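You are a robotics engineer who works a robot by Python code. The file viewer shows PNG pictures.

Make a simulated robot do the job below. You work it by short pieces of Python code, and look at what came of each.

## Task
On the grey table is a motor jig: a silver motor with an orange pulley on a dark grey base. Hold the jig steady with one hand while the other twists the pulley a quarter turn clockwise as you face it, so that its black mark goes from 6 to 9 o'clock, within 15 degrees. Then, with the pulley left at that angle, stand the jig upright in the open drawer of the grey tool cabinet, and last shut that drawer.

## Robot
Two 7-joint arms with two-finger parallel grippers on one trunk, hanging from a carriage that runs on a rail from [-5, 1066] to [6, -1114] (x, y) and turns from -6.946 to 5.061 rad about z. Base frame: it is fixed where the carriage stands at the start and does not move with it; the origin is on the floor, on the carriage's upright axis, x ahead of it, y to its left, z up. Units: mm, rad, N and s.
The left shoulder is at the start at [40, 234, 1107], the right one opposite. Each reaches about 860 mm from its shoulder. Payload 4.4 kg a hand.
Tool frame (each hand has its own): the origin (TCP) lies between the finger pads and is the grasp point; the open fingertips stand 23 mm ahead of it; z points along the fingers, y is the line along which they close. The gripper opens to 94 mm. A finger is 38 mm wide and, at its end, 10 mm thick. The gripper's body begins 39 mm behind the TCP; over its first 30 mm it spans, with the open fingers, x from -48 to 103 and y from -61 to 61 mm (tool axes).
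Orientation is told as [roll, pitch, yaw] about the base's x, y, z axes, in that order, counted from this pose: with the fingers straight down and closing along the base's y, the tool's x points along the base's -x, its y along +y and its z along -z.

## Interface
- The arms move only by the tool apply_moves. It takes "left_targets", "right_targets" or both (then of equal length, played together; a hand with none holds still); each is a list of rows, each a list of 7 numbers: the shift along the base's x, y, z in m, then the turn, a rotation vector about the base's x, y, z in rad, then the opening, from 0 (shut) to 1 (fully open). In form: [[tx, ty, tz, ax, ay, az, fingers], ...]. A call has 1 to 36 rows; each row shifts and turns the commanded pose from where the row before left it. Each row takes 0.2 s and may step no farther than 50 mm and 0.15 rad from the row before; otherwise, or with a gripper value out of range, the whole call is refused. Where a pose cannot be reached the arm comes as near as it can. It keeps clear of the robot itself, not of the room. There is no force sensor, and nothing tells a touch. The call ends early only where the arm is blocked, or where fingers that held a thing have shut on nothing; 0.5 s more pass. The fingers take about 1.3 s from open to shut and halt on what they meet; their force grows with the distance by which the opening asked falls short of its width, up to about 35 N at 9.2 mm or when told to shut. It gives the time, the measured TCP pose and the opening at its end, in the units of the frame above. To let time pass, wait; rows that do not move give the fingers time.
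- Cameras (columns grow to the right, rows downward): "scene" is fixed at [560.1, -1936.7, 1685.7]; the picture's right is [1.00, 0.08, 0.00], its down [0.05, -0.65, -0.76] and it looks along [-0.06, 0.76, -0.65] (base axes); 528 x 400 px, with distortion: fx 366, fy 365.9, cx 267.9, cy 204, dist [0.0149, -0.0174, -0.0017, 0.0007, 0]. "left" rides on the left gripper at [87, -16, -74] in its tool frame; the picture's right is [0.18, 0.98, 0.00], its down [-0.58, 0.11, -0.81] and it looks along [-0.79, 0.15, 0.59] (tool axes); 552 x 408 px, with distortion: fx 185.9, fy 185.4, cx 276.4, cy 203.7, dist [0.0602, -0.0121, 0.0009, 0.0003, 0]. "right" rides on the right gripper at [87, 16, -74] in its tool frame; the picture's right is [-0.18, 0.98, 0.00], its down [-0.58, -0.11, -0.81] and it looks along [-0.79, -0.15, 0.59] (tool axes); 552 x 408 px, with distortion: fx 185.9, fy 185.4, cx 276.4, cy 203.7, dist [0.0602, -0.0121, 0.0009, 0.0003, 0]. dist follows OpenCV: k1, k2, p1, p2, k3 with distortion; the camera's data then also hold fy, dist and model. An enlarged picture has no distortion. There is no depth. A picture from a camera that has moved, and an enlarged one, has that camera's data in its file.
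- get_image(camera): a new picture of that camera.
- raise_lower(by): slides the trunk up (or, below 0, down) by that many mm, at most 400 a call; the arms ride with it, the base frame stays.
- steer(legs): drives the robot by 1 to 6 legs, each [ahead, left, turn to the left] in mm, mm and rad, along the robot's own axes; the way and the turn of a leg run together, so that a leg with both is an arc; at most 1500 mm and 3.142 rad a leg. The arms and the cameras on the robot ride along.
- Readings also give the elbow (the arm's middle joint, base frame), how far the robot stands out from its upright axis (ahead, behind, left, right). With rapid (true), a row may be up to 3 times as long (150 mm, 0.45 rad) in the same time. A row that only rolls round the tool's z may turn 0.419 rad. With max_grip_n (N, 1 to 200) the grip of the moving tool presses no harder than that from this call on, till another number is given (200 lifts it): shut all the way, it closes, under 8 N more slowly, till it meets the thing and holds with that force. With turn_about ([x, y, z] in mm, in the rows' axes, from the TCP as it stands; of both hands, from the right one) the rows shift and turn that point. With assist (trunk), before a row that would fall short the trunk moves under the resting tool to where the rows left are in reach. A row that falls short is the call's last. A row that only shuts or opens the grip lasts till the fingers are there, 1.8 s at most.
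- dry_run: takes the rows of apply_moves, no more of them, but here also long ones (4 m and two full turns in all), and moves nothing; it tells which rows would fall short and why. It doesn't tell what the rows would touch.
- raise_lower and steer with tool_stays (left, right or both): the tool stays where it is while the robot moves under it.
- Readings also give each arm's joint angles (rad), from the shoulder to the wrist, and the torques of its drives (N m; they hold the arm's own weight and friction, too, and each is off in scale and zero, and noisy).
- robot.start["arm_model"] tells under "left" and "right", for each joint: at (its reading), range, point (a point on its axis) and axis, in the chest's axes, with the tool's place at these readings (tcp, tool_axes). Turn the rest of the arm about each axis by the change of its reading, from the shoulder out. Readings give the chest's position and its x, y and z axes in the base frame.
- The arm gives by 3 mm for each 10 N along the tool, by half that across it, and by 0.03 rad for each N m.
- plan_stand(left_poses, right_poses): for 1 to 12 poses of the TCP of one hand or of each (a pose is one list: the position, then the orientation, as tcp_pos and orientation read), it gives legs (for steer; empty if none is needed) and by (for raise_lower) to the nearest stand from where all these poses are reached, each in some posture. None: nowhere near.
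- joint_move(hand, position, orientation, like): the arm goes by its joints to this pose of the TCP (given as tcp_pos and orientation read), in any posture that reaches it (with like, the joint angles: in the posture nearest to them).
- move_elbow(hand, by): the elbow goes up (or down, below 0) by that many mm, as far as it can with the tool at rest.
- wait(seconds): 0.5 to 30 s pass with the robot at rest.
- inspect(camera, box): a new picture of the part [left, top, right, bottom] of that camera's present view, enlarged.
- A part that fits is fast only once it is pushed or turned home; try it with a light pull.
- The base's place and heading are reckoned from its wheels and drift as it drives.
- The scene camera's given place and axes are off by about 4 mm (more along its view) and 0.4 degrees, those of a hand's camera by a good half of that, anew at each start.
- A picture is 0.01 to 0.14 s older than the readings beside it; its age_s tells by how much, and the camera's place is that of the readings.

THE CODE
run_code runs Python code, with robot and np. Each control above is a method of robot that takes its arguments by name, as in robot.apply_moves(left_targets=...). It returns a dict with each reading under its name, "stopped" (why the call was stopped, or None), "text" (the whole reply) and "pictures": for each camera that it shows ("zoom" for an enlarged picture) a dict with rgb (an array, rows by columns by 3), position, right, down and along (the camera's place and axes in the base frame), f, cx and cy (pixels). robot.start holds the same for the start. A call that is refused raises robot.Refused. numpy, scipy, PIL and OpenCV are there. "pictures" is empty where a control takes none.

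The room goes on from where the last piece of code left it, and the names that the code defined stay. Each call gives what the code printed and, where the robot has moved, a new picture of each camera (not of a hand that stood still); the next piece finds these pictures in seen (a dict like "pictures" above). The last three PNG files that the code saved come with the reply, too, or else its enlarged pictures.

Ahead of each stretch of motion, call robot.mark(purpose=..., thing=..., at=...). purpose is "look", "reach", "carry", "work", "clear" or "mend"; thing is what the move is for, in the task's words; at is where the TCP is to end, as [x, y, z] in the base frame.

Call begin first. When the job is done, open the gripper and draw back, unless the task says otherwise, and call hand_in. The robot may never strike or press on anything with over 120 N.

Request:
begin()

```text
The code runs in /workdir/runs/start0.
time_s: 0.0
left_tcp_pos: [518.2, 142.8, 1015.9]
left_orientation: [0.0, 0.001, 0.001]
left_gripper_width: 93.9
left_joint angles: [1.328, 0.534, -1.033, 1.775, 1.435, -2.011, 1.154]
left_joint torques: [18.88, -1.58, 10.71, 2.39, 0.07, -0.06, 0.33]
left_elbow: [370.3, 403.5, 1043.0]
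right_tcp_pos: [407.5, -297.3, 981.9]
right_orientation: [0.001, 0.0, -0.002]
right_gripper_width: 94.0
right_joint angles: [0.995, 1.007, -0.735, 2.203, 1.515, -2.011, 1.058]
right_joint torques: [14.18, 5.45, 6.65, 1.14, 0.03, 0.1, -0.06]
right_elbow: [233.8, -539.7, 1011.1]
trunk travel left (down, up): [-244.0, 526.0]
robot x, y, heading: [0.8, 0.5, -0.005]
stands out: [569.0, 94.0, 482.0, 621.0]
chest position: [-0.3, 1.5, 1107.5]
chest axes: [[1.0, 0.0, 0.0], [0.0, 1.0, 0.0], [0.0, 0.0, 1.0]]
at 0 s; pictures: scene, right, left
```

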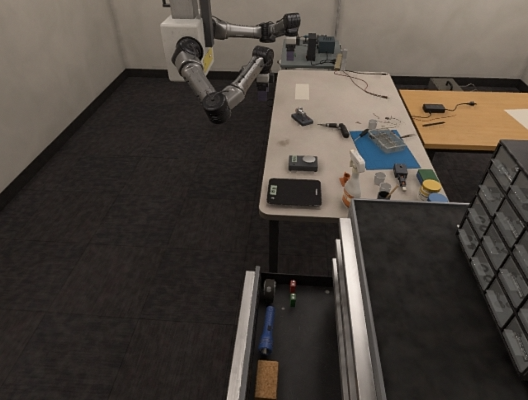

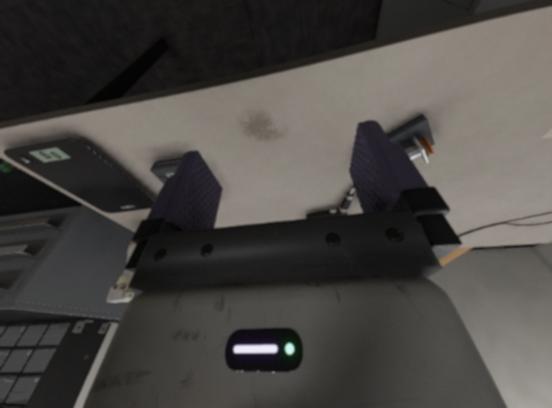

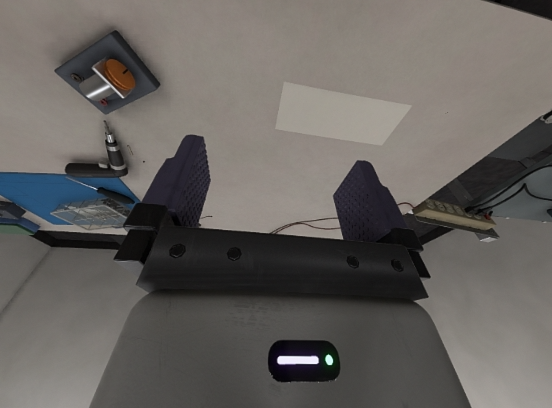

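```python
import json
from PIL import Image
print(robot.start.keys())
print(robot.start['arm_model'])
for k,p in robot.start['pictures'].items():
    print(k,{a:b for a,b in p.items() if a!='rgb'})
def zoom(cam,box,name):
    r=robot.inspect(camera=cam,box=box)
    p=r['pictures']['zoom']
    Image.fromarray(p['rgb']).save(name+'.png')
    print(name,p['rgb'].shape,{a:b for a,b in p.items() if a!='rgb'})
    return p
zL=zoom('left',[40,15,180,125],'zL')
zS=zoom('scene',[270,90,350,150],'zS')
zR=zoom('right',[370,95,470,175],'zR')
```

```text
dict_keys(['stopped', 'text', 'time_s', 'left_tcp_pos', 'left_orientation', 'left_gripper_width', 'left_joint angles', 'left_joint torques', 'left_elbow', 'right_tcp_pos', 'right_orientation', 'right_gripper_width', 'right_joint angles', 'right_joint torques', 'right_elbow', 'trunk travel left (down, up)', 'robot x, y, heading', 'stands out', 'chest position', 'chest axes', 'pictures', 'arm_model'])
{'left': {'at': [1.3282, 0.53459, -1.03376, 1.77552, 1.43449, -2.0101, 1.15349], 'range': [[-1.15192, 2.96706], [-0.40143, 2.56563], [-2.56563, 2.56563], [0.03491, 2.51327], [-2.86234, 2.86234], [-2.00713, 2.00713], [-3.00197, 3.00197]], 'point': [[40.0, 161.4, 0.0], [40.0, 234.4, 0.0], [133.8, 291.6, -23.2], [369.9, 402.1, -65.2], [437.2, 326.8, -24.7], [518.4, 143.6, 69.4], [518.4, 143.6, 14.4]], 'axis': [[0.0, -1.0, 0.0], [0.2403, 0.0, 0.9707], [-0.8352, -0.5096, 0.2068], [0.0466, -0.4402, -0.8967], [-0.3668, 0.8274, -0.4253], [-0.9142, -0.4053, 0.0], [0.0, 0.0, 1.0]], 'slides': [False, False, False, False, False, False, False], 'tcp': [518.4, 143.6, -92.6], 'tool_axes': [[-1.0, 0.0001, 0.0], [0.0001, 1.0, 0.0], [0.0, 0.0, -1.0]]}, 'right': {'at': [0.99484, 1.00723, -0.73496, 2.20313, 1.51564, -2.00992, 1.05697], 'range': [[-1.15192,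 2.96706], [-0.40143, 2.56563], [-2.56563, 2.56563], [0.03491, 2.51327], [-2.86234, 2.86234], [-2.00713, 2.00713], [-3.00197, 3.00197]], 'point': [[40.0, -161.4, 0.0], [40.0, -234.3, 0.0], [90.3, -329.3, -32.7], [235.3, -539.7, -99.1], [309.1, -472.3, -56.4], [407.5, -297.8, 37.6], [407.6, -297.8, -17.4]], 'axis': [[0.0, -1.0, 0.0], [-0.5446, 0.0, -0.8387], [0.448, -0.8454, -0.2909], [-0.1608, -0.3963, 0.9039], [0.4446, 0.7886, 0.4248], [0.871, -0.4913, 0.0005], [0.0002, -0.0007, -1.0]], 'slides': [False, False, False, False, False, False, False], 'tcp': [407.6, -297.9, -124.4], 'tool_axes': [[-1.0, -0.0001, -0.0002], [-0.0001, 1.0, -0.0007], [0.0002, -0.0007, -1.0]]}}
scene {'position': array([  560.1, -1936.7,  1685.7]), 'right': array([0.997 , 0.0778, 0.    ]), 'down': array([ 0.0506, -0.6488, -0.7593]), 'along': array([-0.0591,  0.757 , -0.6507]), 'f': 366.0, 'cx': 267.9, 'cy': 204.0, 'fy': 365.9, 'dist': array([ 0.0149, -0.0174, -0.0017,  0.0007,  0.    ]), 'model': 'radial', 'age_s': 0.063}
right {'position': array([ 320.2, -281.8, 1058. ]), 'right': array([ 0.184 ,  0.9829, -0.0012]), 'down': array([ 0.5814, -0.1078,  0.8064]), 'along': array([ 0.7925, -0.149 , -0.5913]), 'f': 185.9, 'cx': 276.4, 'cy': 203.7, 'fy': 185.4, 'dist': array([ 0.0602, -0.0121,  0.0009,  0.0003,  0.    ]), 'model': 'radial', 'age_s': 0.04}
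left {'position': array([ 433.7,  128.4, 1088.3]), 'right': array([-0.1839,  0.9829, -0.0011]), 'down': array([0.5826, 0.1098, 0.8053]), 'along': array([ 0.7917,  0.1475, -0.5928]), 'f': 185.9, 'cx': 276.4, 'cy': 203.7, 'fy': 185.4, 'dist': array([ 0.0602, -0.0121,  0.0009,  0.0003,  0.    ]), 'model': 'radial', 'age_s': 0.039}
zL (411, 552, 3) {'position': array([ 433.7,  128.4, 1088.3]), 'right': array([-0.1839,  0.9829, -0.0011]), 'down': array([0.5826, 0.1098, 0.8053]), 'along': array([ 0.7917,  0.1475, -0.5928]), 'f': 723.1, 'cx': 886.6, 'cy': 700.1, 'age_s': 0.039}
zS (399, 528, 3) {'position': array([  560.1, -1936.7,  1685.7]), 'right': array([0.997 , 0.0778, 0.    ]), 'down': array([ 0.0506, -0.6488, -0.7593]), 'along': array([-0.0591,  0.757 , -0.6507]), 'f': 2420.5, 'cx': -13.7, 'cy': 753.6, 'age_s': 0.063}
zR (411, 552, 3) {'position': array([ 320.2, -281.8, 1058. ]), 'right': array([ 0.184 ,  0.9829, -0.0012]), 'down': array([ 0.5814, -0.1078,  0.8064]), 'along': array([ 0.7925, -0.149 , -0.5913]), 'f': 974.3, 'cx': -445.9, 'cy': 555.4, 'age_s': 0.04}
at 0 s; pictures: zL.png, zS.png, zR.png
```

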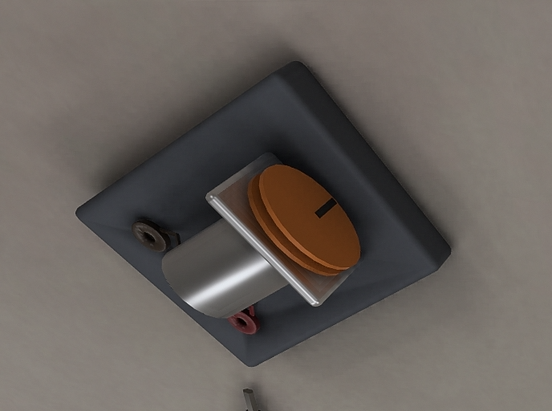

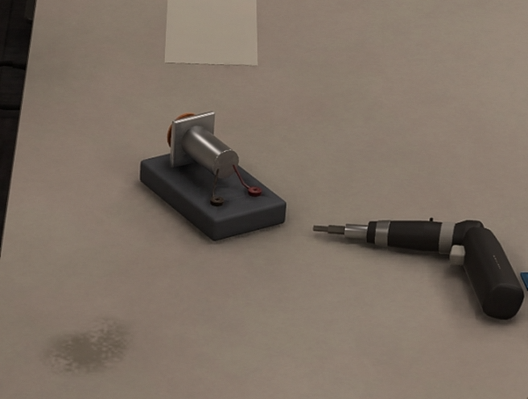

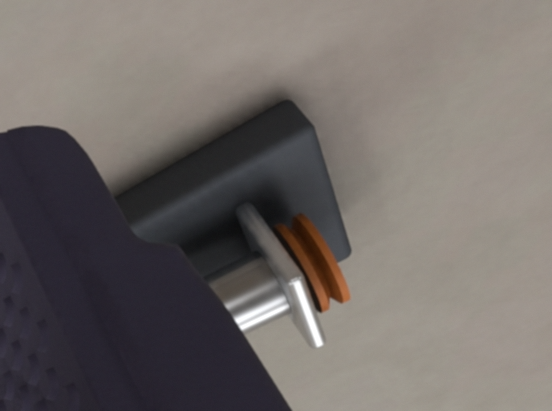

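```python
import cv2
def ray(p,u,v):
    if 'dist' in p and p.get('dist') is not None:
        K=np.array([[p['f'],0,p['cx']],[0,p.get('fy',p['f']),p['cy']],[0,0,1]])
        x,y=cv2.undistortPoints(np.array([[[u,v]]],float),K,np.array(p['dist']))[0,0]
    else:
        x=(u-p['cx'])/p['f'];y=(v-p['cy'])/p['f']
    d=np.array(p['along'])+x*np.array(p['right'])+y*np.array(p['down'])
    return np.array(p['position'],float),d/np.linalg.norm(d)
def proj(p,X):
    X=np.atleast_2d(X)-np.array(p['position'])
    c=np.stack([X@p['right'],X@p['down'],X@p['along']],1)
    if 'dist' in p and p.get('dist') is not None:
        K=np.array([[p['f'],0,p['cx']],[0,p.get('fy',p['f']),p['cy']],[0,0,1]])
        return cv2.projectPoints(c,np.zeros(3),np.zeros(3),K,np.array(p['dist']))[0][:,0]
    return np.stack([p['cx']+p['f']*c[:,0]/c[:,2],p['cy']+p['f']*c[:,1]/c[:,2]],1)
def tri(*obs):
    A=np.zeros((3,3));b=np.zeros(3);R=[]
    for p,u,v in obs:
        o,d=ray(p,u,v);M=np.eye(3)-np.outer(d,d);A+=M;b+=M@o;R.append((o,M))
    X=np.linalg.solve(A,b)
    return X.round(1),[round(float(np.linalg.norm(M@(X-o))),1) for o,M in R]
def onz(p,u,v,z):
    o,d=ray(p,u,v);return (o+d*(z-o[2])/d[2]).round(1)
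def show(p,name,s=2,pts=None,gamma=1.0):
    a=(255*(p['rgb']/255.)**gamma).astype(np.uint8)
    im=cv2.resize(a,None,fx=s,fy=s,interpolation=cv2.INTER_CUBIC)
    if pts is not None:
        for u,v in proj(p,pts):
            cv2.circle(im,(int(round((u+.5)*s-.5)),int(round((v+.5)*s-.5))),2,(0,255,0),-1)
    Image.fromarray(im).save(name+'.png')
def zoom(cam,box,name,s=2,gamma=1.0):
    p=robot.inspect(camera=cam,box=box)['pictures']['zoom']
    show(p,name,s,gamma=gamma);return p
zL=zoom('left',[48,25,168,118],'zL',gamma=.7)
zS=zoom('scene',[282,100,322,130],'zS',gamma=.7)
zR=zoom('right',[380,108,460,168],'zR',gamma=.7)
```

```text
at 0 s; pictures: zL.png, zS.png, zR.png
```

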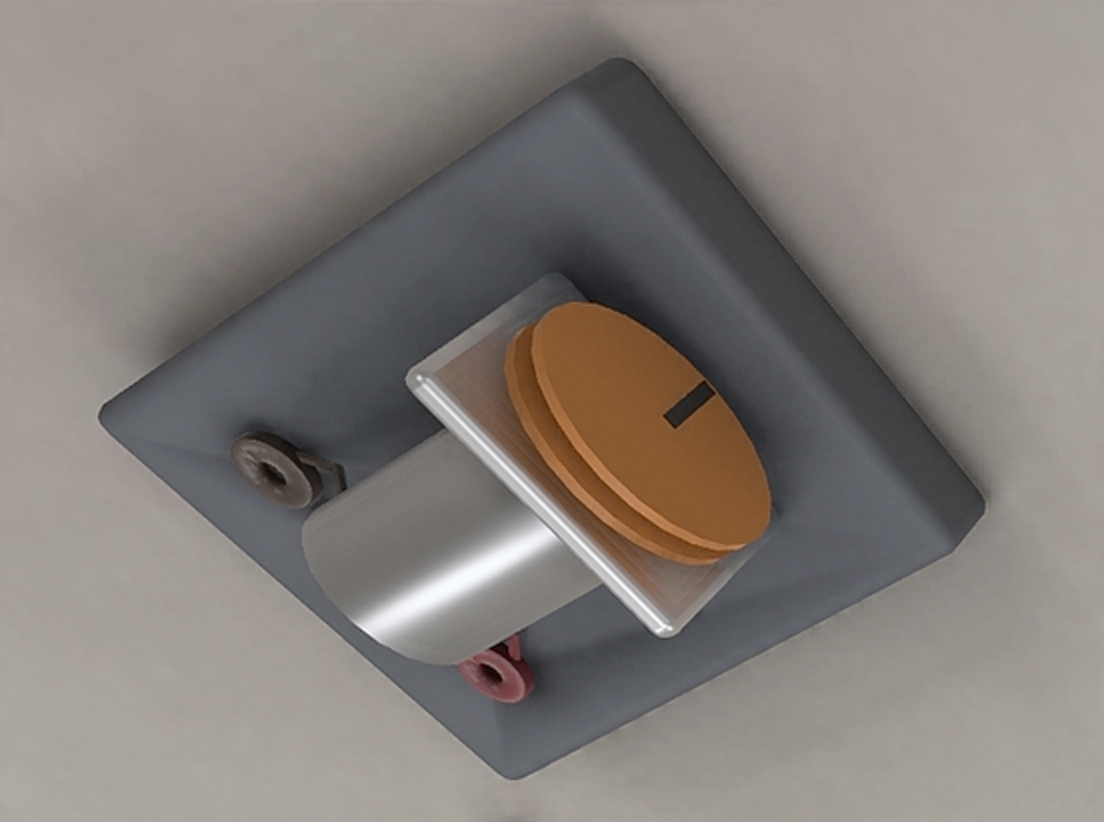

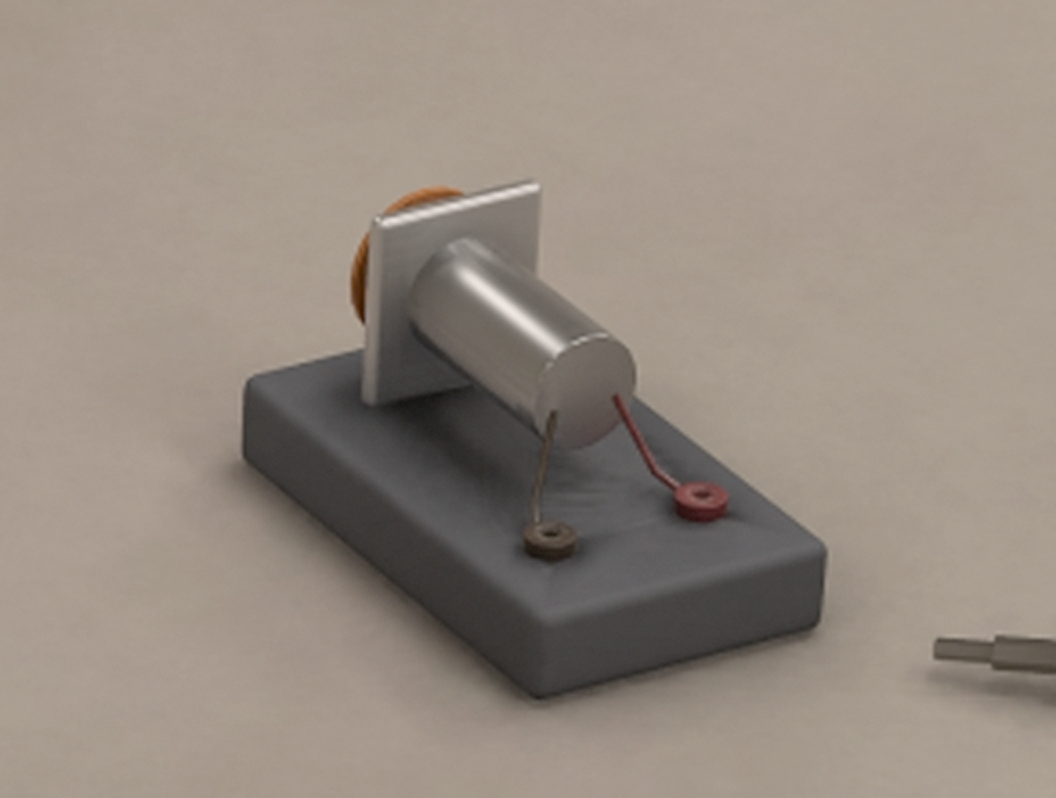

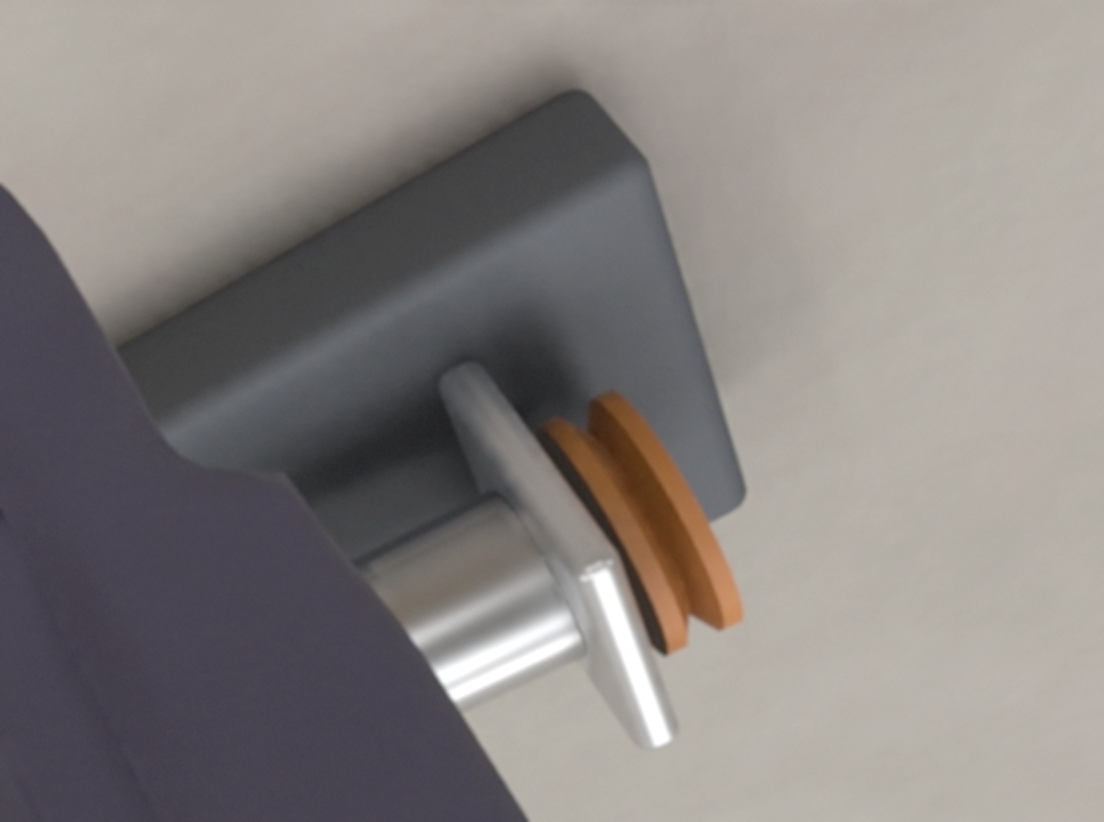

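```python
def H(p,u,v,s=2): return (p,(u+.5)/s-.5,(v+.5)/s-.5)
P={}
P['top front near']=tri(H(zL,572,90),H(zS,247,379),H(zR,645,160))
P['bot front near']=tri(H(zL,625,55),H(zS,243,459),H(zR,580,86))
P['top front far']=tri(H(zL,952,553),H(zR,748,500))
P['top back near']=tri(H(zL,97,417),H(zS,540,620))
P['top back far']=tri(H(zL,512,783),H(zS,827,547))
P['plate top near']=tri(H(zL,416,378),H(zS,378,219),H(zR,597,568))
P['plate top far']=tri(H(zL,667,631),H(zS,537,182),H(zR,657,740))
P['plate bot near']=tri(H(zL,555,273),H(zS,370,404),H(zR,460,368))
P['black']=tri(H(zL,270,470),H(zS,550,534))
P['red']=tri(H(zL,492,674),H(zS,702,494))
for k,v in P.items(): print(k,v)
zD=zoom('scene',[215,250,415,400],'zD',gamma=.6)
zC=zoom('scene',[200,160,520,400],'zC',gamma=.6)
zT=zoom('scene',[150,0,430,210],'zT',gamma=.7)
```

```text
top front near (array([544.9, -71.2, 749.2]), [6.2, 4.8, 6.5])
bot front near (array([544.8, -71.6, 731.2]), [6.2, 4.9, 6.6])
top front far (array([601.6, -33.2, 755.7]), [5.6, 5.6])
top back near (array([ 609.9, -178.5,  749.7]), [4.2, 4.2])
top back far (array([ 668.7, -140.9,  749.7]), [5.5, 5.5])
plate top near (array([570.8, -83.9, 792.8]), [6.2, 5.2, 5.8])
plate top far (array([603.6, -63.5, 792.4]), [6.5, 5.3, 5.5])
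plate bot near (array([570.8, -84. , 751.1]), [5.9, 4.8, 6.1])
black (array([ 611.4, -150.4,  754.1]), [4.2, 4.2])
red (array([ 642.7, -130.1,  754.3]), [4.8, 4.8])
at 0 s; pictures: zD.png, zC.png, zT.png
```

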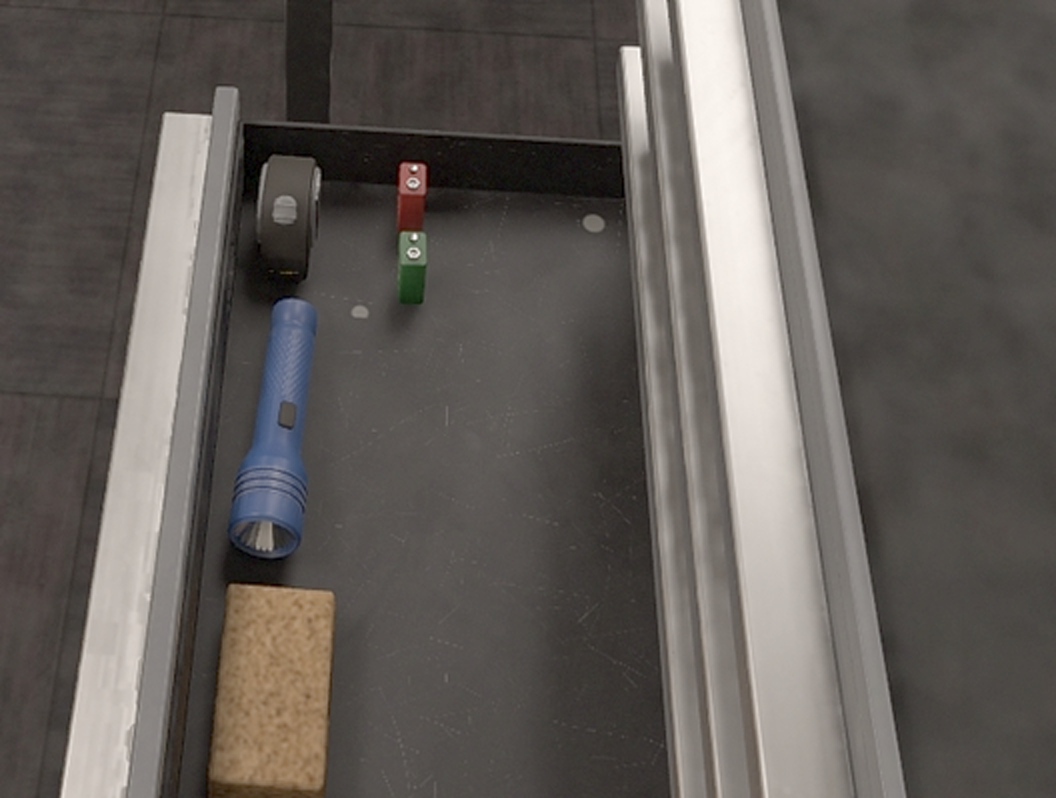

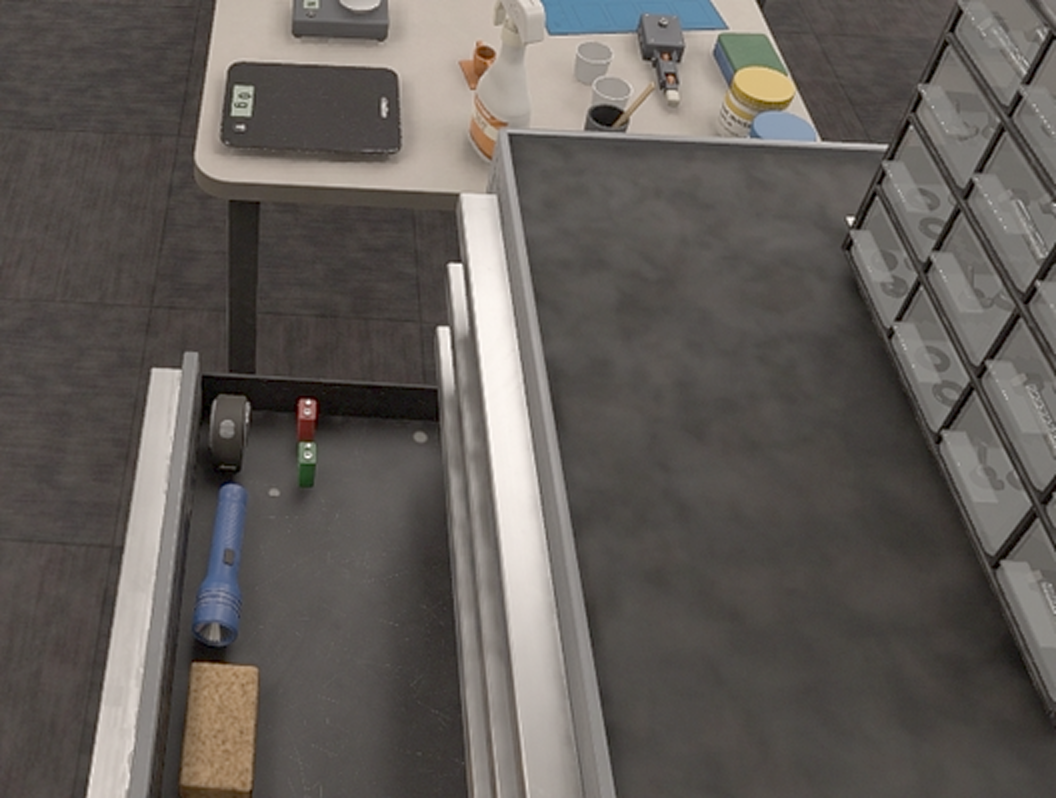

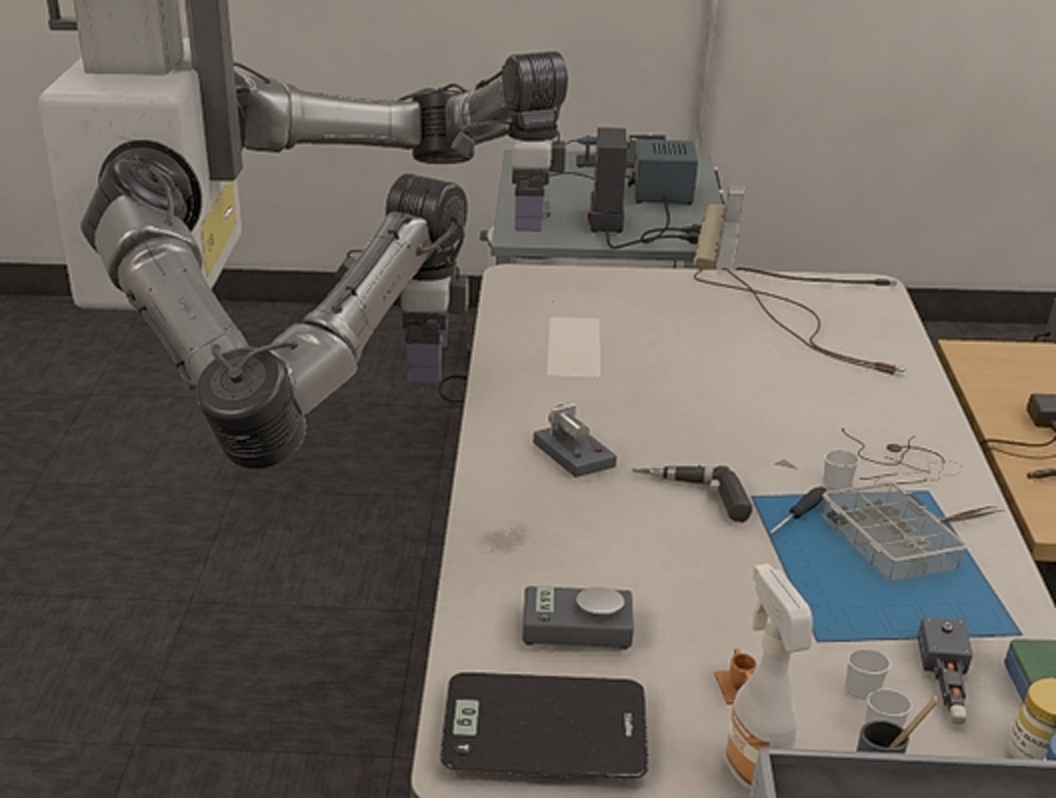

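```python
from scipy.spatial.transform import Rotation as Rot
R0=np.diag([-1.,1,-1])
def Rof(o): return Rot.from_euler('xyz',o).as_matrix()@R0
def oof(R): return Rot.from_matrix(R@R0.T).as_euler('xyz')
st=robot.start
def fingerpts(st,h):
    R=Rof(st[h+'_orientation']);t=np.array(st[h+'_tcp_pos']);w=st[h+'_gripper_width']/2
    return np.array([t+R@np.array([x,s*(w+dy),z]) for x in(-19,19) for s in(-1,1) for dy,z in((0,23),(10,23),(0,0),(0,-20))])
fL=zoom('left',[100,60,450,320],'fL');show(fL,'fL',2,fingerpts(st,'left'),.6)
fR=zoom('right',[110,60,460,320],'fR');show(fR,'fR',2,fingerpts(st,'right'),.6)
fS=zoom('scene',[230,20,330,110],'fS');show(fS,'fS',2,np.vstack([fingerpts(st,'right'),fingerpts(st,'left')]),.6)
```

```text
at 0 s; pictures: fL.png, fR.png, fS.png
```

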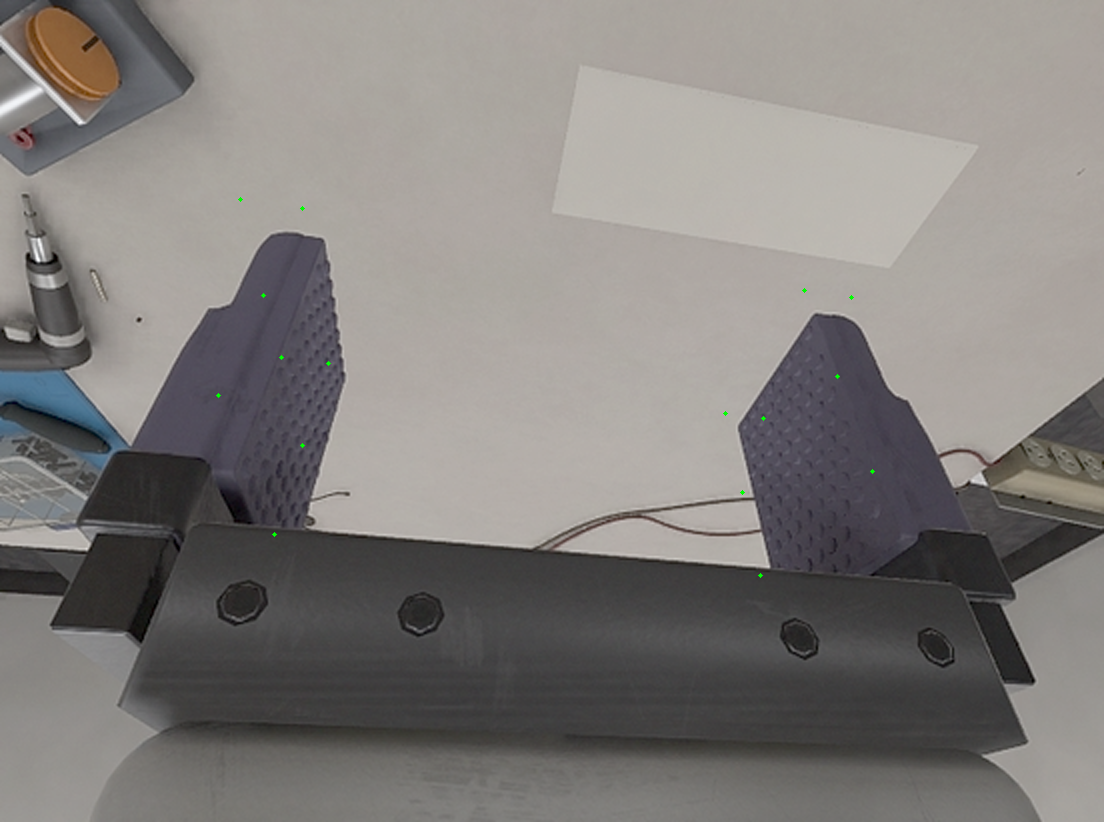

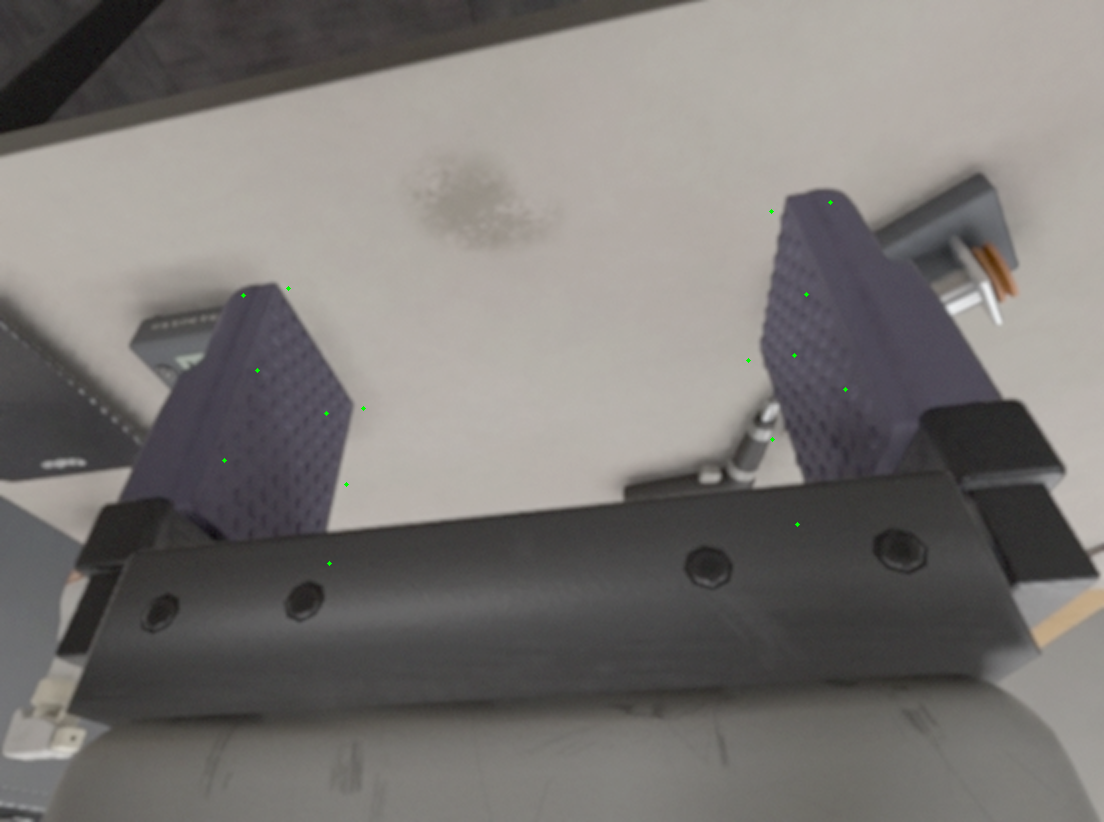

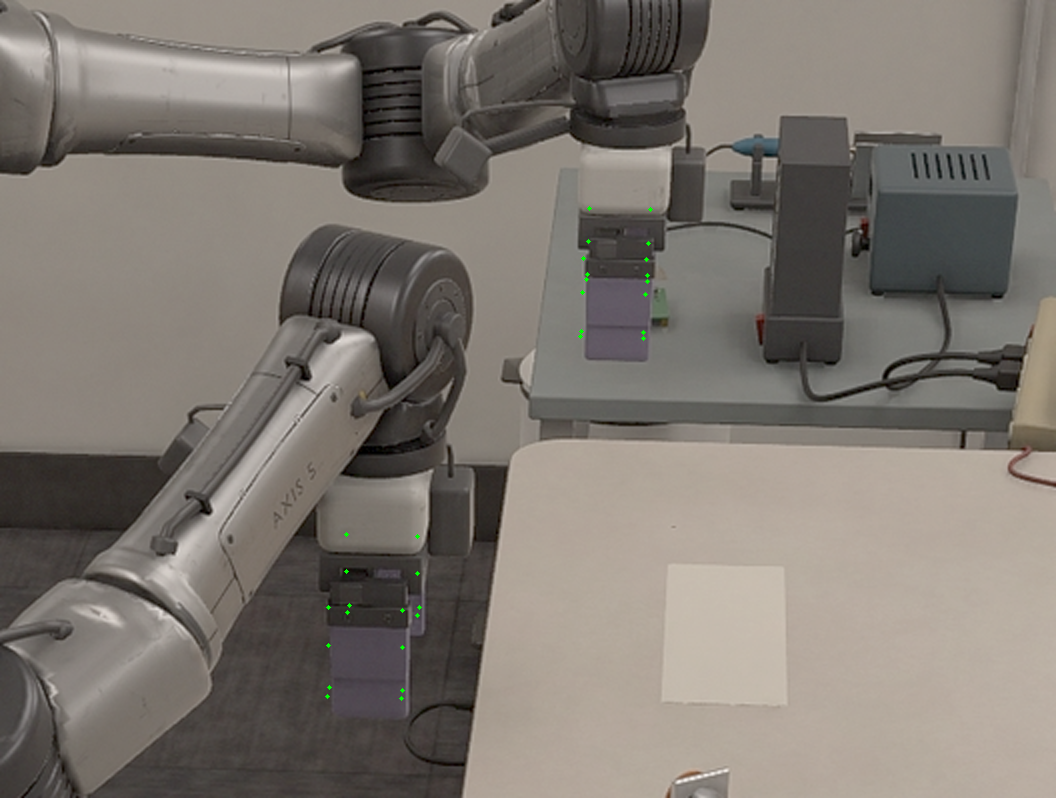

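```python
from scipy.optimize import least_squares
def orth(M):
    U,S,Vt=np.linalg.svd(M);return U@Vt
def camR(p): return orth(np.stack([p['right'],p['down'],p['along']],1))
MOUNT={'left':(np.array([87.,-16,-74]),R0.T@camR(st['pictures']['left'])),
       'right':(np.array([87.,16,-74]),R0.T@camR(st['pictures']['right']))}
SC=(np.array(st['pictures']['scene']['position'],float),camR(st['pictures']['scene']))
def pose(r,h): return np.array(r[h+'_tcp_pos'],float),Rof(r[h+'_orientation'])
VIEW={'L0':('left',pose(st,'left')),'R0':('right',pose(st,'right')),'S':('scene',None)}
def nrm(p,u,v,s=2):
    u=(u+.5)/s-.5;v=(v+.5)/s-.5
    return np.array([(u-p['cx'])/p['f'],(v-p['cy'])/p['f']]),p['f']*s
# gripper features
GF=[]
for h,p,L in (('left',fL,[(324,238),(345,378),(815,314),(738,427),(241,602),(421,613),(799,638),(936,647),(197,522),(963,588),(118,706),(1027,742)]),
              ('right',fR,[(277,284),(354,404),(786,197),(761,345),(160,612),(304,601),(709,567),(900,551),(133,549),(947,472),(69,714),(1040,654)])):
    for i,uv in enumerate(L): GF.append((h,i,)+nrm(p,*uv))
def gpts(g):
    fx,fy,fz,xs,y1,y2,zs,yr,z1,z2=g
    return np.array([[fx,-fy,fz],[-fx,-fy,fz],[fx,fy,fz],[-fx,fy,fz],[xs,-y1,zs],[xs,-y2,zs],[xs,y2,zs],[xs,y1,zs],[xs,-yr,z1],[xs,yr,z1],[xs,-yr,z2],[xs,yr,z2]])
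g0=np.array([19,47,23,26,45,25,-48,52,-39,-58.]);gs=np.array([.4,.4,.4,20,20,20,20,20,1,20])
OBS=[]
def add(name,view,p,u,v,sig=3): OBS.append((name,view)+nrm(p,u,v)+(sig,))
for n,L in {'tfn':[('L0',zL,572,90,8),('S',zS,247,379,5),('R0',zR,645,160,6)],
 'bfn':[('L0',zL,625,55,6),('S',zS,243,459,5),('R0',zR,580,86,6)],
 'tff':[('L0',zL,952,553,8),('R0',zR,748,500,8)],
 'tbn':[('L0',zL,97,417,6),('S',zS,540,620,6)],
 'tbf':[('L0',zL,512,783,6),('S',zS,827,547,6)],
 'ptn':[('L0',zL,416,378,4),('S',zS,378,219,3),('R0',zR,597,568,4)],
 'ptf':[('L0',zL,667,631,4),('S',zS,537,182,3),('R0',zR,657,740,5)],
 'blk':[('L0',zL,270,470,3),('S',zS,550,534,2)],
 'red':[('L0',zL,492,674,3),('S',zS,702,494,2)],
 'pa1':[('L0',fL,581,65,1.5),('S',fS,662,702,1.5)],
 'pa2':[('L0',fL,979,145,1.5),('S',fS,668,564,1.5)],
 'pa3':[('L0',fL,890,267,1.5),('S',fS,784,567,1.5)],
 'pa4':[('L0',fL,552,212,1.5),('S',fS,787,706,1.5)]}.items():
    for o in L: add(n,*o)
# fingers seen by scene: (view, tool point, obs)
SF=[('R0',[19,-54,22])+nrm(fS,333,716),('R0',[-19,-54,22])+nrm(fS,408,718),('L0',[19,-54,22])+nrm(fS,585,359),('L0',[-19,-54,22])+nrm(fS,648,361)]
CAL={}
def BA(verbose=True):
    names=sorted({o[0] for o in OBS});views=[v for v in VIEW if v!='S']
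    def unpack(x):
        c={k:x[6*i:6*i+6] for i,k in enumerate(('left','right','scene'))}
        g=x[18:28];dv={v:x[28+6*i:34+6*i] for i,v in enumerate(views)}
        X={n:x[28+6*len(views)+3*i:][:3] for i,n in enumerate(names)}
        M={h:(MOUNT[h][0]+c[h][:3],Rot.from_rotvec(c[h][3:]).as_matrix()@MOUNT[h][1]) for h in MOUNT}
        T={v:(VIEW[v][1][0]+dv[v][:3],Rot.from_rotvec(dv[v][3:]).as_matrix()@VIEW[v][1][1]) for v in views}
        C={v:(T[v][0]+T[v][1]@M[VIEW[v][0]][0],T[v][1]@M[VIEW[v][0]][1]) for v in views}
        C['S']=(SC[0]+c['scene'][:3],Rot.from_rotvec(c['scene'][3:]).as_matrix()@SC[1])
        return c,g,dv,X,M,T,C
    def pr(C,X):
        q=C[1].T@(X-C[0]);return q[:2]/q[2]
    def res(x):
        c,g,dv,X,M,T,C=unpack(x);r=[]
        for n,v,m,f,s in OBS: r+=list((pr(C[v],X[n])-m)*f/s)
        G=gpts(g)
        for h,i,m,f in GF: r+=list((pr(M[h],G[i])-m)*f/(1 if 4<=i<8 else 2))
        for v,tp,m,f in SF: r+=list((pr(C['S'],T[v][0]+T[v][1]@np.array(tp))-m)*f/3)
        for h in MOUNT: r+=list(c[h][:3]/2.5)+list(c[h][3:]/.0045)
        r+=list(c['scene'][:3]/5)+list(c['scene'][3:]/.007)+list((g-g0)/gs)
        for v in views: r+=list(dv[v][:3]/1.0)+list(dv[v][3:]/.002)
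        return np.array(r)
    x0=np.zeros(28+6*len(views)+3*len(names));x0[18:28]=g0
    C=unpack(x0)[-1]
    for i,n in enumerate(names):
        A=np.zeros((3,3));b=np.zeros(3)
        for o in OBS:
            if o[0]==n:
                d=C[o[1]][1]@np.r_[o[2],1];d/=np.linalg.norm(d);Mx=np.eye(3)-np.outer(d,d);A+=Mx;b+=Mx@C[o[1]][0]
        x0[28+6*len(views)+3*i:][:3]=np.linalg.solve(A,b)
    s=least_squares(res,x0,x_scale='jac',loss='soft_l1',f_scale=2)
    c,g,dv,X,M,T,C=unpack(s.x);CAL.update(M=M,C=C,X=X,T=T)
    if verbose:
        np.set_printoptions(suppress=True,precision=3,linewidth=150)
        print('cost',s.cost,'n',len(s.fun));print(c);print(g);print(dv)
        for n in names: print(n,X[n].round(1),[tuple(s.fun[2*i:2*i+2].round(1)) for i,o in enumerate(OBS) if o[0]==n])
        print(s.fun[2*len(OBS):2*len(OBS)+2*len(GF)+2*len(SF)].round(1))
BA()
```

```text
cost 20.549924739197465 n 156
{'left': array([ 1.718, -2.593,  2.177, -0.003,  0.001,  0.003]), 'right': array([-3.498, -1.985,  0.238, -0.006, -0.005,  0.001]), 'scene': array([1.548, 0.918, 3.571, 0.005, 0.001, 0.002])}
[ 18.365  47.682  22.931  26.097  39.428  21.641 -47.804  46.626 -39.433 -58.12 ]
{'L0': array([-0.202, -0.254, -0.362,  0.001,  0.   , -0.001]), 'R0': array([ 0.141,  0.217,  0.223,  0.001, -0.001,  0.   ])}
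bfn [540.4 -72.7 742.3] [(np.float64(0.3), np.float64(0.1)), (np.float64(-0.0), np.float64(-0.9)), (np.float64(-0.6), np.float64(-0.4))]
blk [ 603.9 -144.9  763.9] [(np.float64(-0.0), np.float64(0.1)), (np.float64(-0.1), np.float64(0.0))]
pa1 [555.6 160.9 741.6] [(np.float64(-0.0), np.float64(0.1)), (np.float64(-0.1), np.float64(0.1))]
pa2 [554.4 393.  742.8] [(np.float64(0.0), np.float64(0.1)), (np.float64(-0.1), np.float64(0.1))]
pa3 [638.5 394.7 742.5] [(np.float64(0.0), np.float64(0.3)), (np.float64(-0.2), np.float64(0.2))]
pa4 [639.7 160.6 741.9] [(np.float64(0.0), np.float64(0.1)), (np.float64(-0.1), np.float64(0.0))]
ptf [598.4 -65.3 801.7] [(np.float64(-0.2), np.float64(-0.1)), (np.float64(0.0), np.float64(0.7)), (np.float64(0.6), np.float64(0.5))]
ptn [566.1 -85.2 802. ] [(np.float64(-0.2), np.float64(0.2)), (np.float64(0.0), np.float64(0.4)), (np.float64(0.3), np.float64(-0.0))]
red [ 634.8 -125.4  764.1] [(np.float64(-0.0), np.float64(-0.4)), (np.float64(0.3), np.float64(-0.1))]
tbf [ 660.7 -136.4  759.2] [(np.float64(-0.0), np.float64(-0.4)), (np.float64(0.4), np.float64(-0.2))]
tbn [ 602.5 -172.4  759.2] [(np.float64(0.0), np.float64(-0.0)), (np.float64(0.0), np.float64(-0.0))]
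tff [598.5 -36.4 759.7] [(np.float64(0.2), np.float64(-0.6)), (np.float64(-0.0), np.float64(0.4))]
tfn [540.5 -72.3 759.7] [(np.float64(0.2), np.float64(-0.0)), (np.float64(-0.1), np.float64(-0.4)), (np.float64(-0.2), np.float64(-0.1))]
[ 0.4  0.5 -0.1  0.4 -0.1 -0.1  0.3 -0.5  0.3 -0.6 -0.8  0.2  0.5  0.1  0.   0.1 -1.3  0.4 -1.  -0.8  0.9 -0.1  0.5  0.3  0.1 -1.   0.4 -0.6  0.1
 -0.3 -0.4  1.9  0.4  0.7  0.8 -0.4 -0.5 -0.   0.5 -0.  -0.2  1.5 -0.5 -0.9 -1.8 -1.2 -0.4  0.6  0.2 -0.3 -0.4 -0.2  0.1 -0.3 -0.1 -0.3]
at 0 s; pictures: none, as the robot has not moved
```

```python
def cal(p,view):
    q=dict(p);c,R=CAL['C'][view];q.update(position=c,right=R[:,0],down=R[:,1],along=R[:,2]);return q
def calnow(p,r,h):
    t,R=pose(r,h);m=CAL['M'][h];Rc=R@m[1]
    q=dict(p);q.update(position=t+R@m[0],right=Rc[:,0],down=Rc[:,1],along=Rc[:,2]);return q
cL,cR,cS=cal(zL,'L0'),cal(zR,'R0'),cal(zS,'S')
X=CAL['X']
ax=(X['tfn']-X['tbn'])+(X['tff']-X['tbf']);ax[2]=0;ax/=np.linalg.norm(ax)
lat=np.cross([0,0,1],ax)
O=(X['tfn']+X['tbn']+X['tff']+X['tbf'])/4;O[2]=741.5
J=np.stack([ax,lat,[0,0,1]],1)
print(O,ax,np.degrees(np.arctan2(ax[1],ax[0])))
for n in X: print(n,((X[n]-O)@J).round(1))
def omask(p):
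    hsv=cv2.cvtColor(cv2.resize(p['rgb'],None,fx=2,fy=2,interpolation=cv2.INTER_CUBIC),cv2.COLOR_RGB2HSV)
    return ((hsv[...,0]>6)&(hsv[...,0]<22)&(hsv[...,1]>165)).astype(np.uint8)
# front-face rim points, hand picked
rimL=[(578,302),(620,315),(668,345),(712,387),(748,437),(768,485),(770,520),(752,541),(715,541),(668,520),(615,477),(570,425),(540,372),(534,335),(550,309)]
rimR=[(614,391),(640,415),(675,467),(710,530),(735,587),(743,620)]
th=np.linspace(0,2*np.pi,1441)
def circ(x,y,z,r): return O+np.stack([x+0*th,y+r*np.cos(th),z+r*np.sin(th)],1)@J.T
def rs(q):
    r=[]
    for p,pts in((cL,rimL),(cR,rimR)):
        uv=(proj(p,circ(*q))+.5)*2-.5
        r+=[np.min(np.linalg.norm(uv-np.array(a),axis=1)) for a in pts]
    return np.array(r+[q[1]*2])
s=least_squares(rs,[45,0,42,19],diff_step=1e-3);print(s.x,s.fun.round(1))
q=s.x
pts=np.vstack([circ(*q)[::30],circ(q[0]-10,*q[1:])[::30]])
show(cL,'a',2,pts,.7);show(cR,'b',2,pts,.7);show(cS,'c',2,pts,.7)
```

```text
[ 600.53  -104.379  741.5  ] [-0.528  0.85   0.   ] 121.83859711266624
bfn [58.7 34.4  0.8]
blk [-36.2  18.5  22.4]
pa1 [ 249.1 -101.8    0.1]
pa2 [ 446.9 -223.2    1.3]
pa3 [ 403.9 -295.5    1. ]
pa4 [ 204.4 -173.1    0.4]
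ptf [ 34.3 -18.8  60.2]
ptn [34.5 19.1 60.5]
red [-35.9 -18.   22.6]
tbf [-58.9 -34.2  17.7]
tbn [-58.8  34.2  17.7]
tff [ 58.8 -34.1  18.2]
tfn [58.9 34.1 18.2]
[46.62   0.37  41.379 17.058] [1.6 2.  0.7 0.3 0.9 1.2 2.1 0.1 2.3 2.2 2.3 0.4 3.  3.4 1.  0.7 0.9 0.3 0.3 0.4 0.7 0.7]
at 0 s; pictures: a.png, b.png, c.png
```

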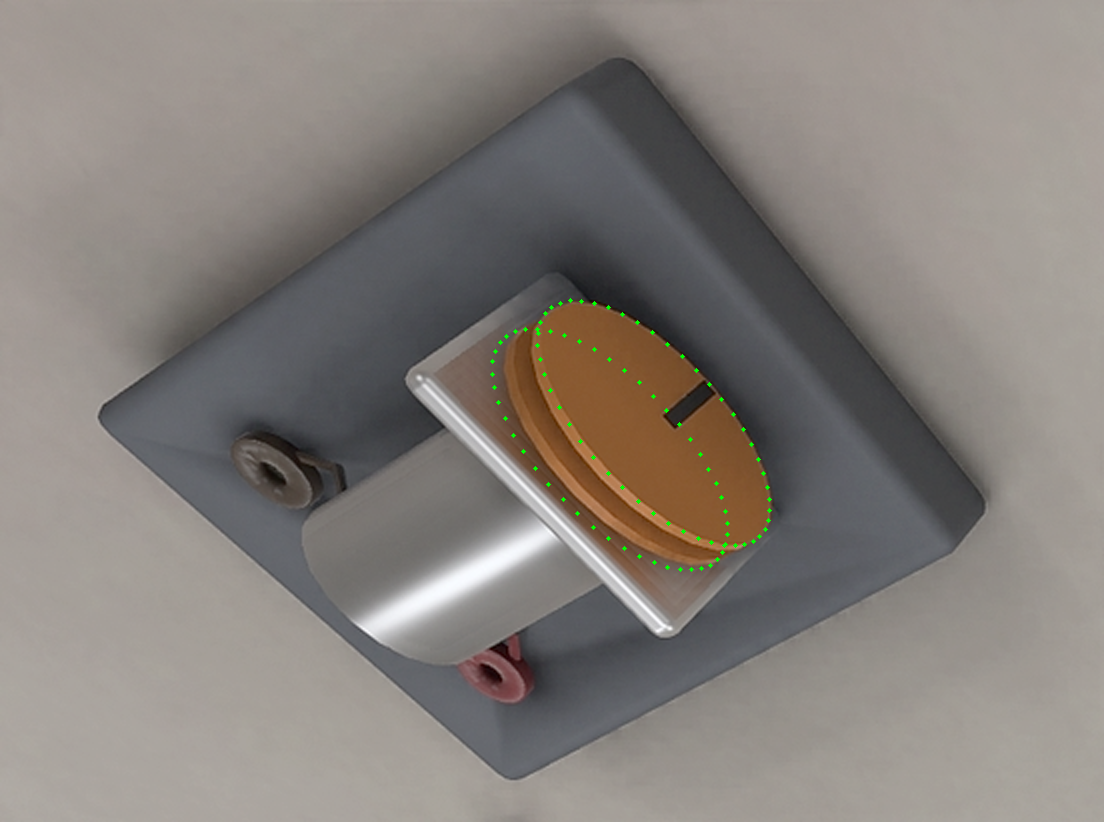

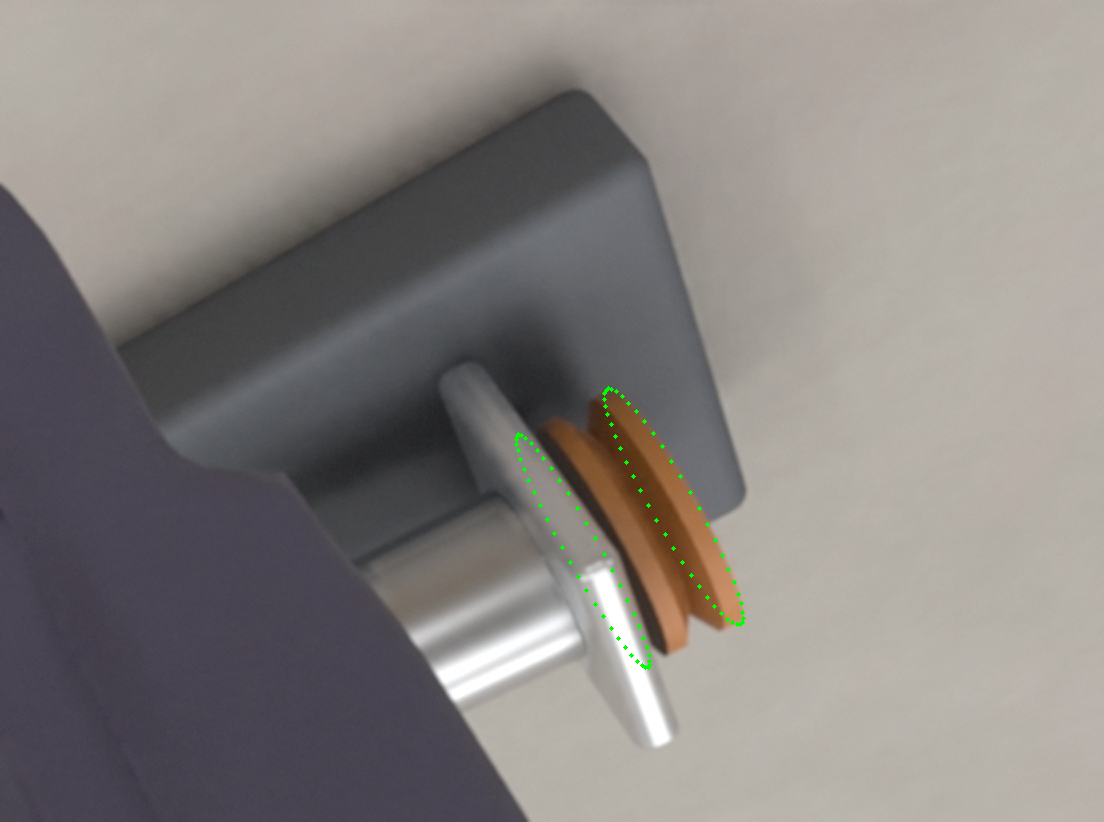

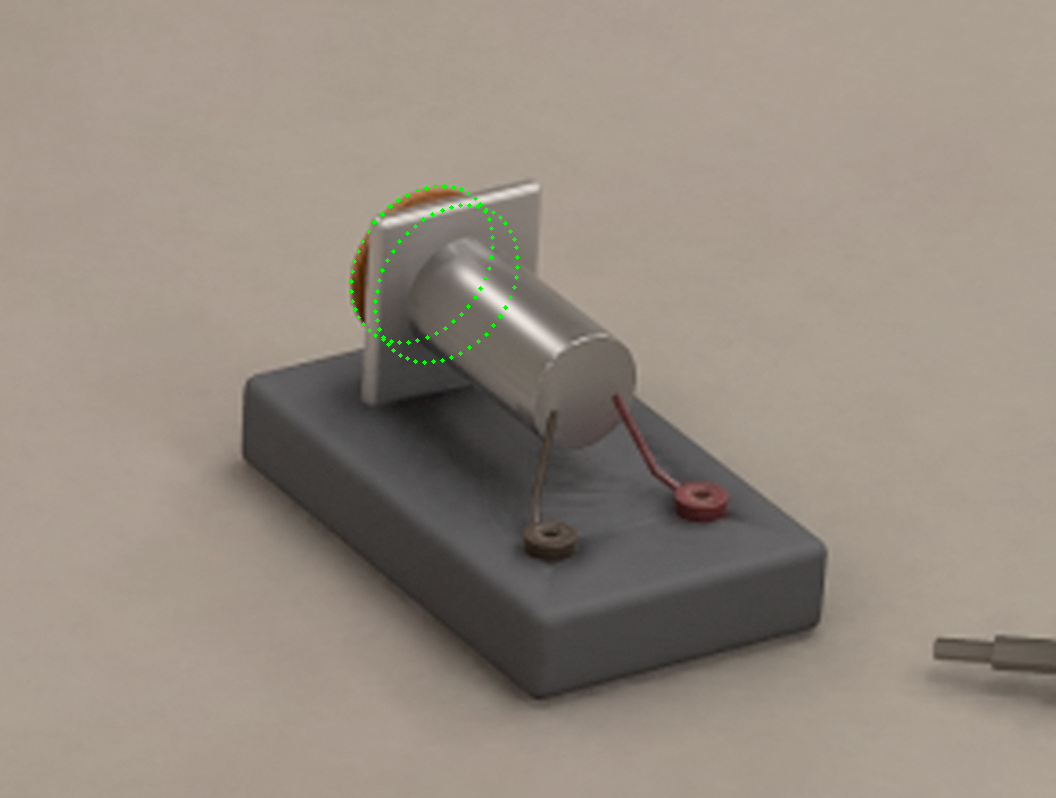

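```python
def Jp(x,y,z): return O+J@np.array([x,y,z],float)
def frame(x,z):
    x=np.array(x,float);z=np.array(z,float);return np.stack([x,np.cross(z,x),z],1)
def leftpose(deg,d=3.5,xo=58.0,back=0):
    Rr=Rot.from_rotvec(ax*np.radians(deg)).as_matrix()
    R=Rr@frame(ax,[0,0,-1])
    return Jp(xo,0,41.4)-R[:,2]*(23-d+back),R
def rightpose(al=20,x=-35,back=0):
    a=np.radians(al);R=J@frame([-np.cos(a),0,-np.sin(a)],[np.sin(a),0,-np.cos(a)])
    return Jp(x,0,2.5+23*np.cos(a)+19*np.sin(a))-R[:,2]*back,R
def pl(P): return [float(v) for v in np.r_[P[0],oof(P[1])]]
LP=[pl(leftpose(45,back=50)),pl(leftpose(45)),pl(leftpose(0)),pl(leftpose(-45)),pl(leftpose(-45,back=50))]
RP=[pl(rightpose())]*5
print(np.array(LP),RP[0])
r=robot.plan_stand(left_poses=LP,right_poses=RP);print(r)
dR=zoom('right',[0,130,160,330],'dR',gamma=.5)
dR2=zoom('right',[0,145,60,205],'dR2',gamma=.5)
dS=zoom('scene',[240,255,340,330],'dS',gamma=.5)
```

```text
[[611.683 -29.181 832.044  -0.785   0.     -1.015]
 [581.648 -47.832 796.689  -0.785   0.     -1.015]
 [569.934 -55.106 802.4     0.      0.     -1.015]
 [558.22  -62.38  796.689   0.785   0.     -1.015]
 [528.184 -81.031 832.044   0.785   0.     -1.015]] [618.9937286625225, -134.11293592680164, 772.1113130012636, 0.0, -0.34906585039886573, 2.1264846756268825]
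{'stopped': None, 'text': 'legs: None\nby: None', 'legs': None, 'by': None, 'pictures': {}}
at 0 s; pictures: scene, dR.png, dR2.png, dS.png
```

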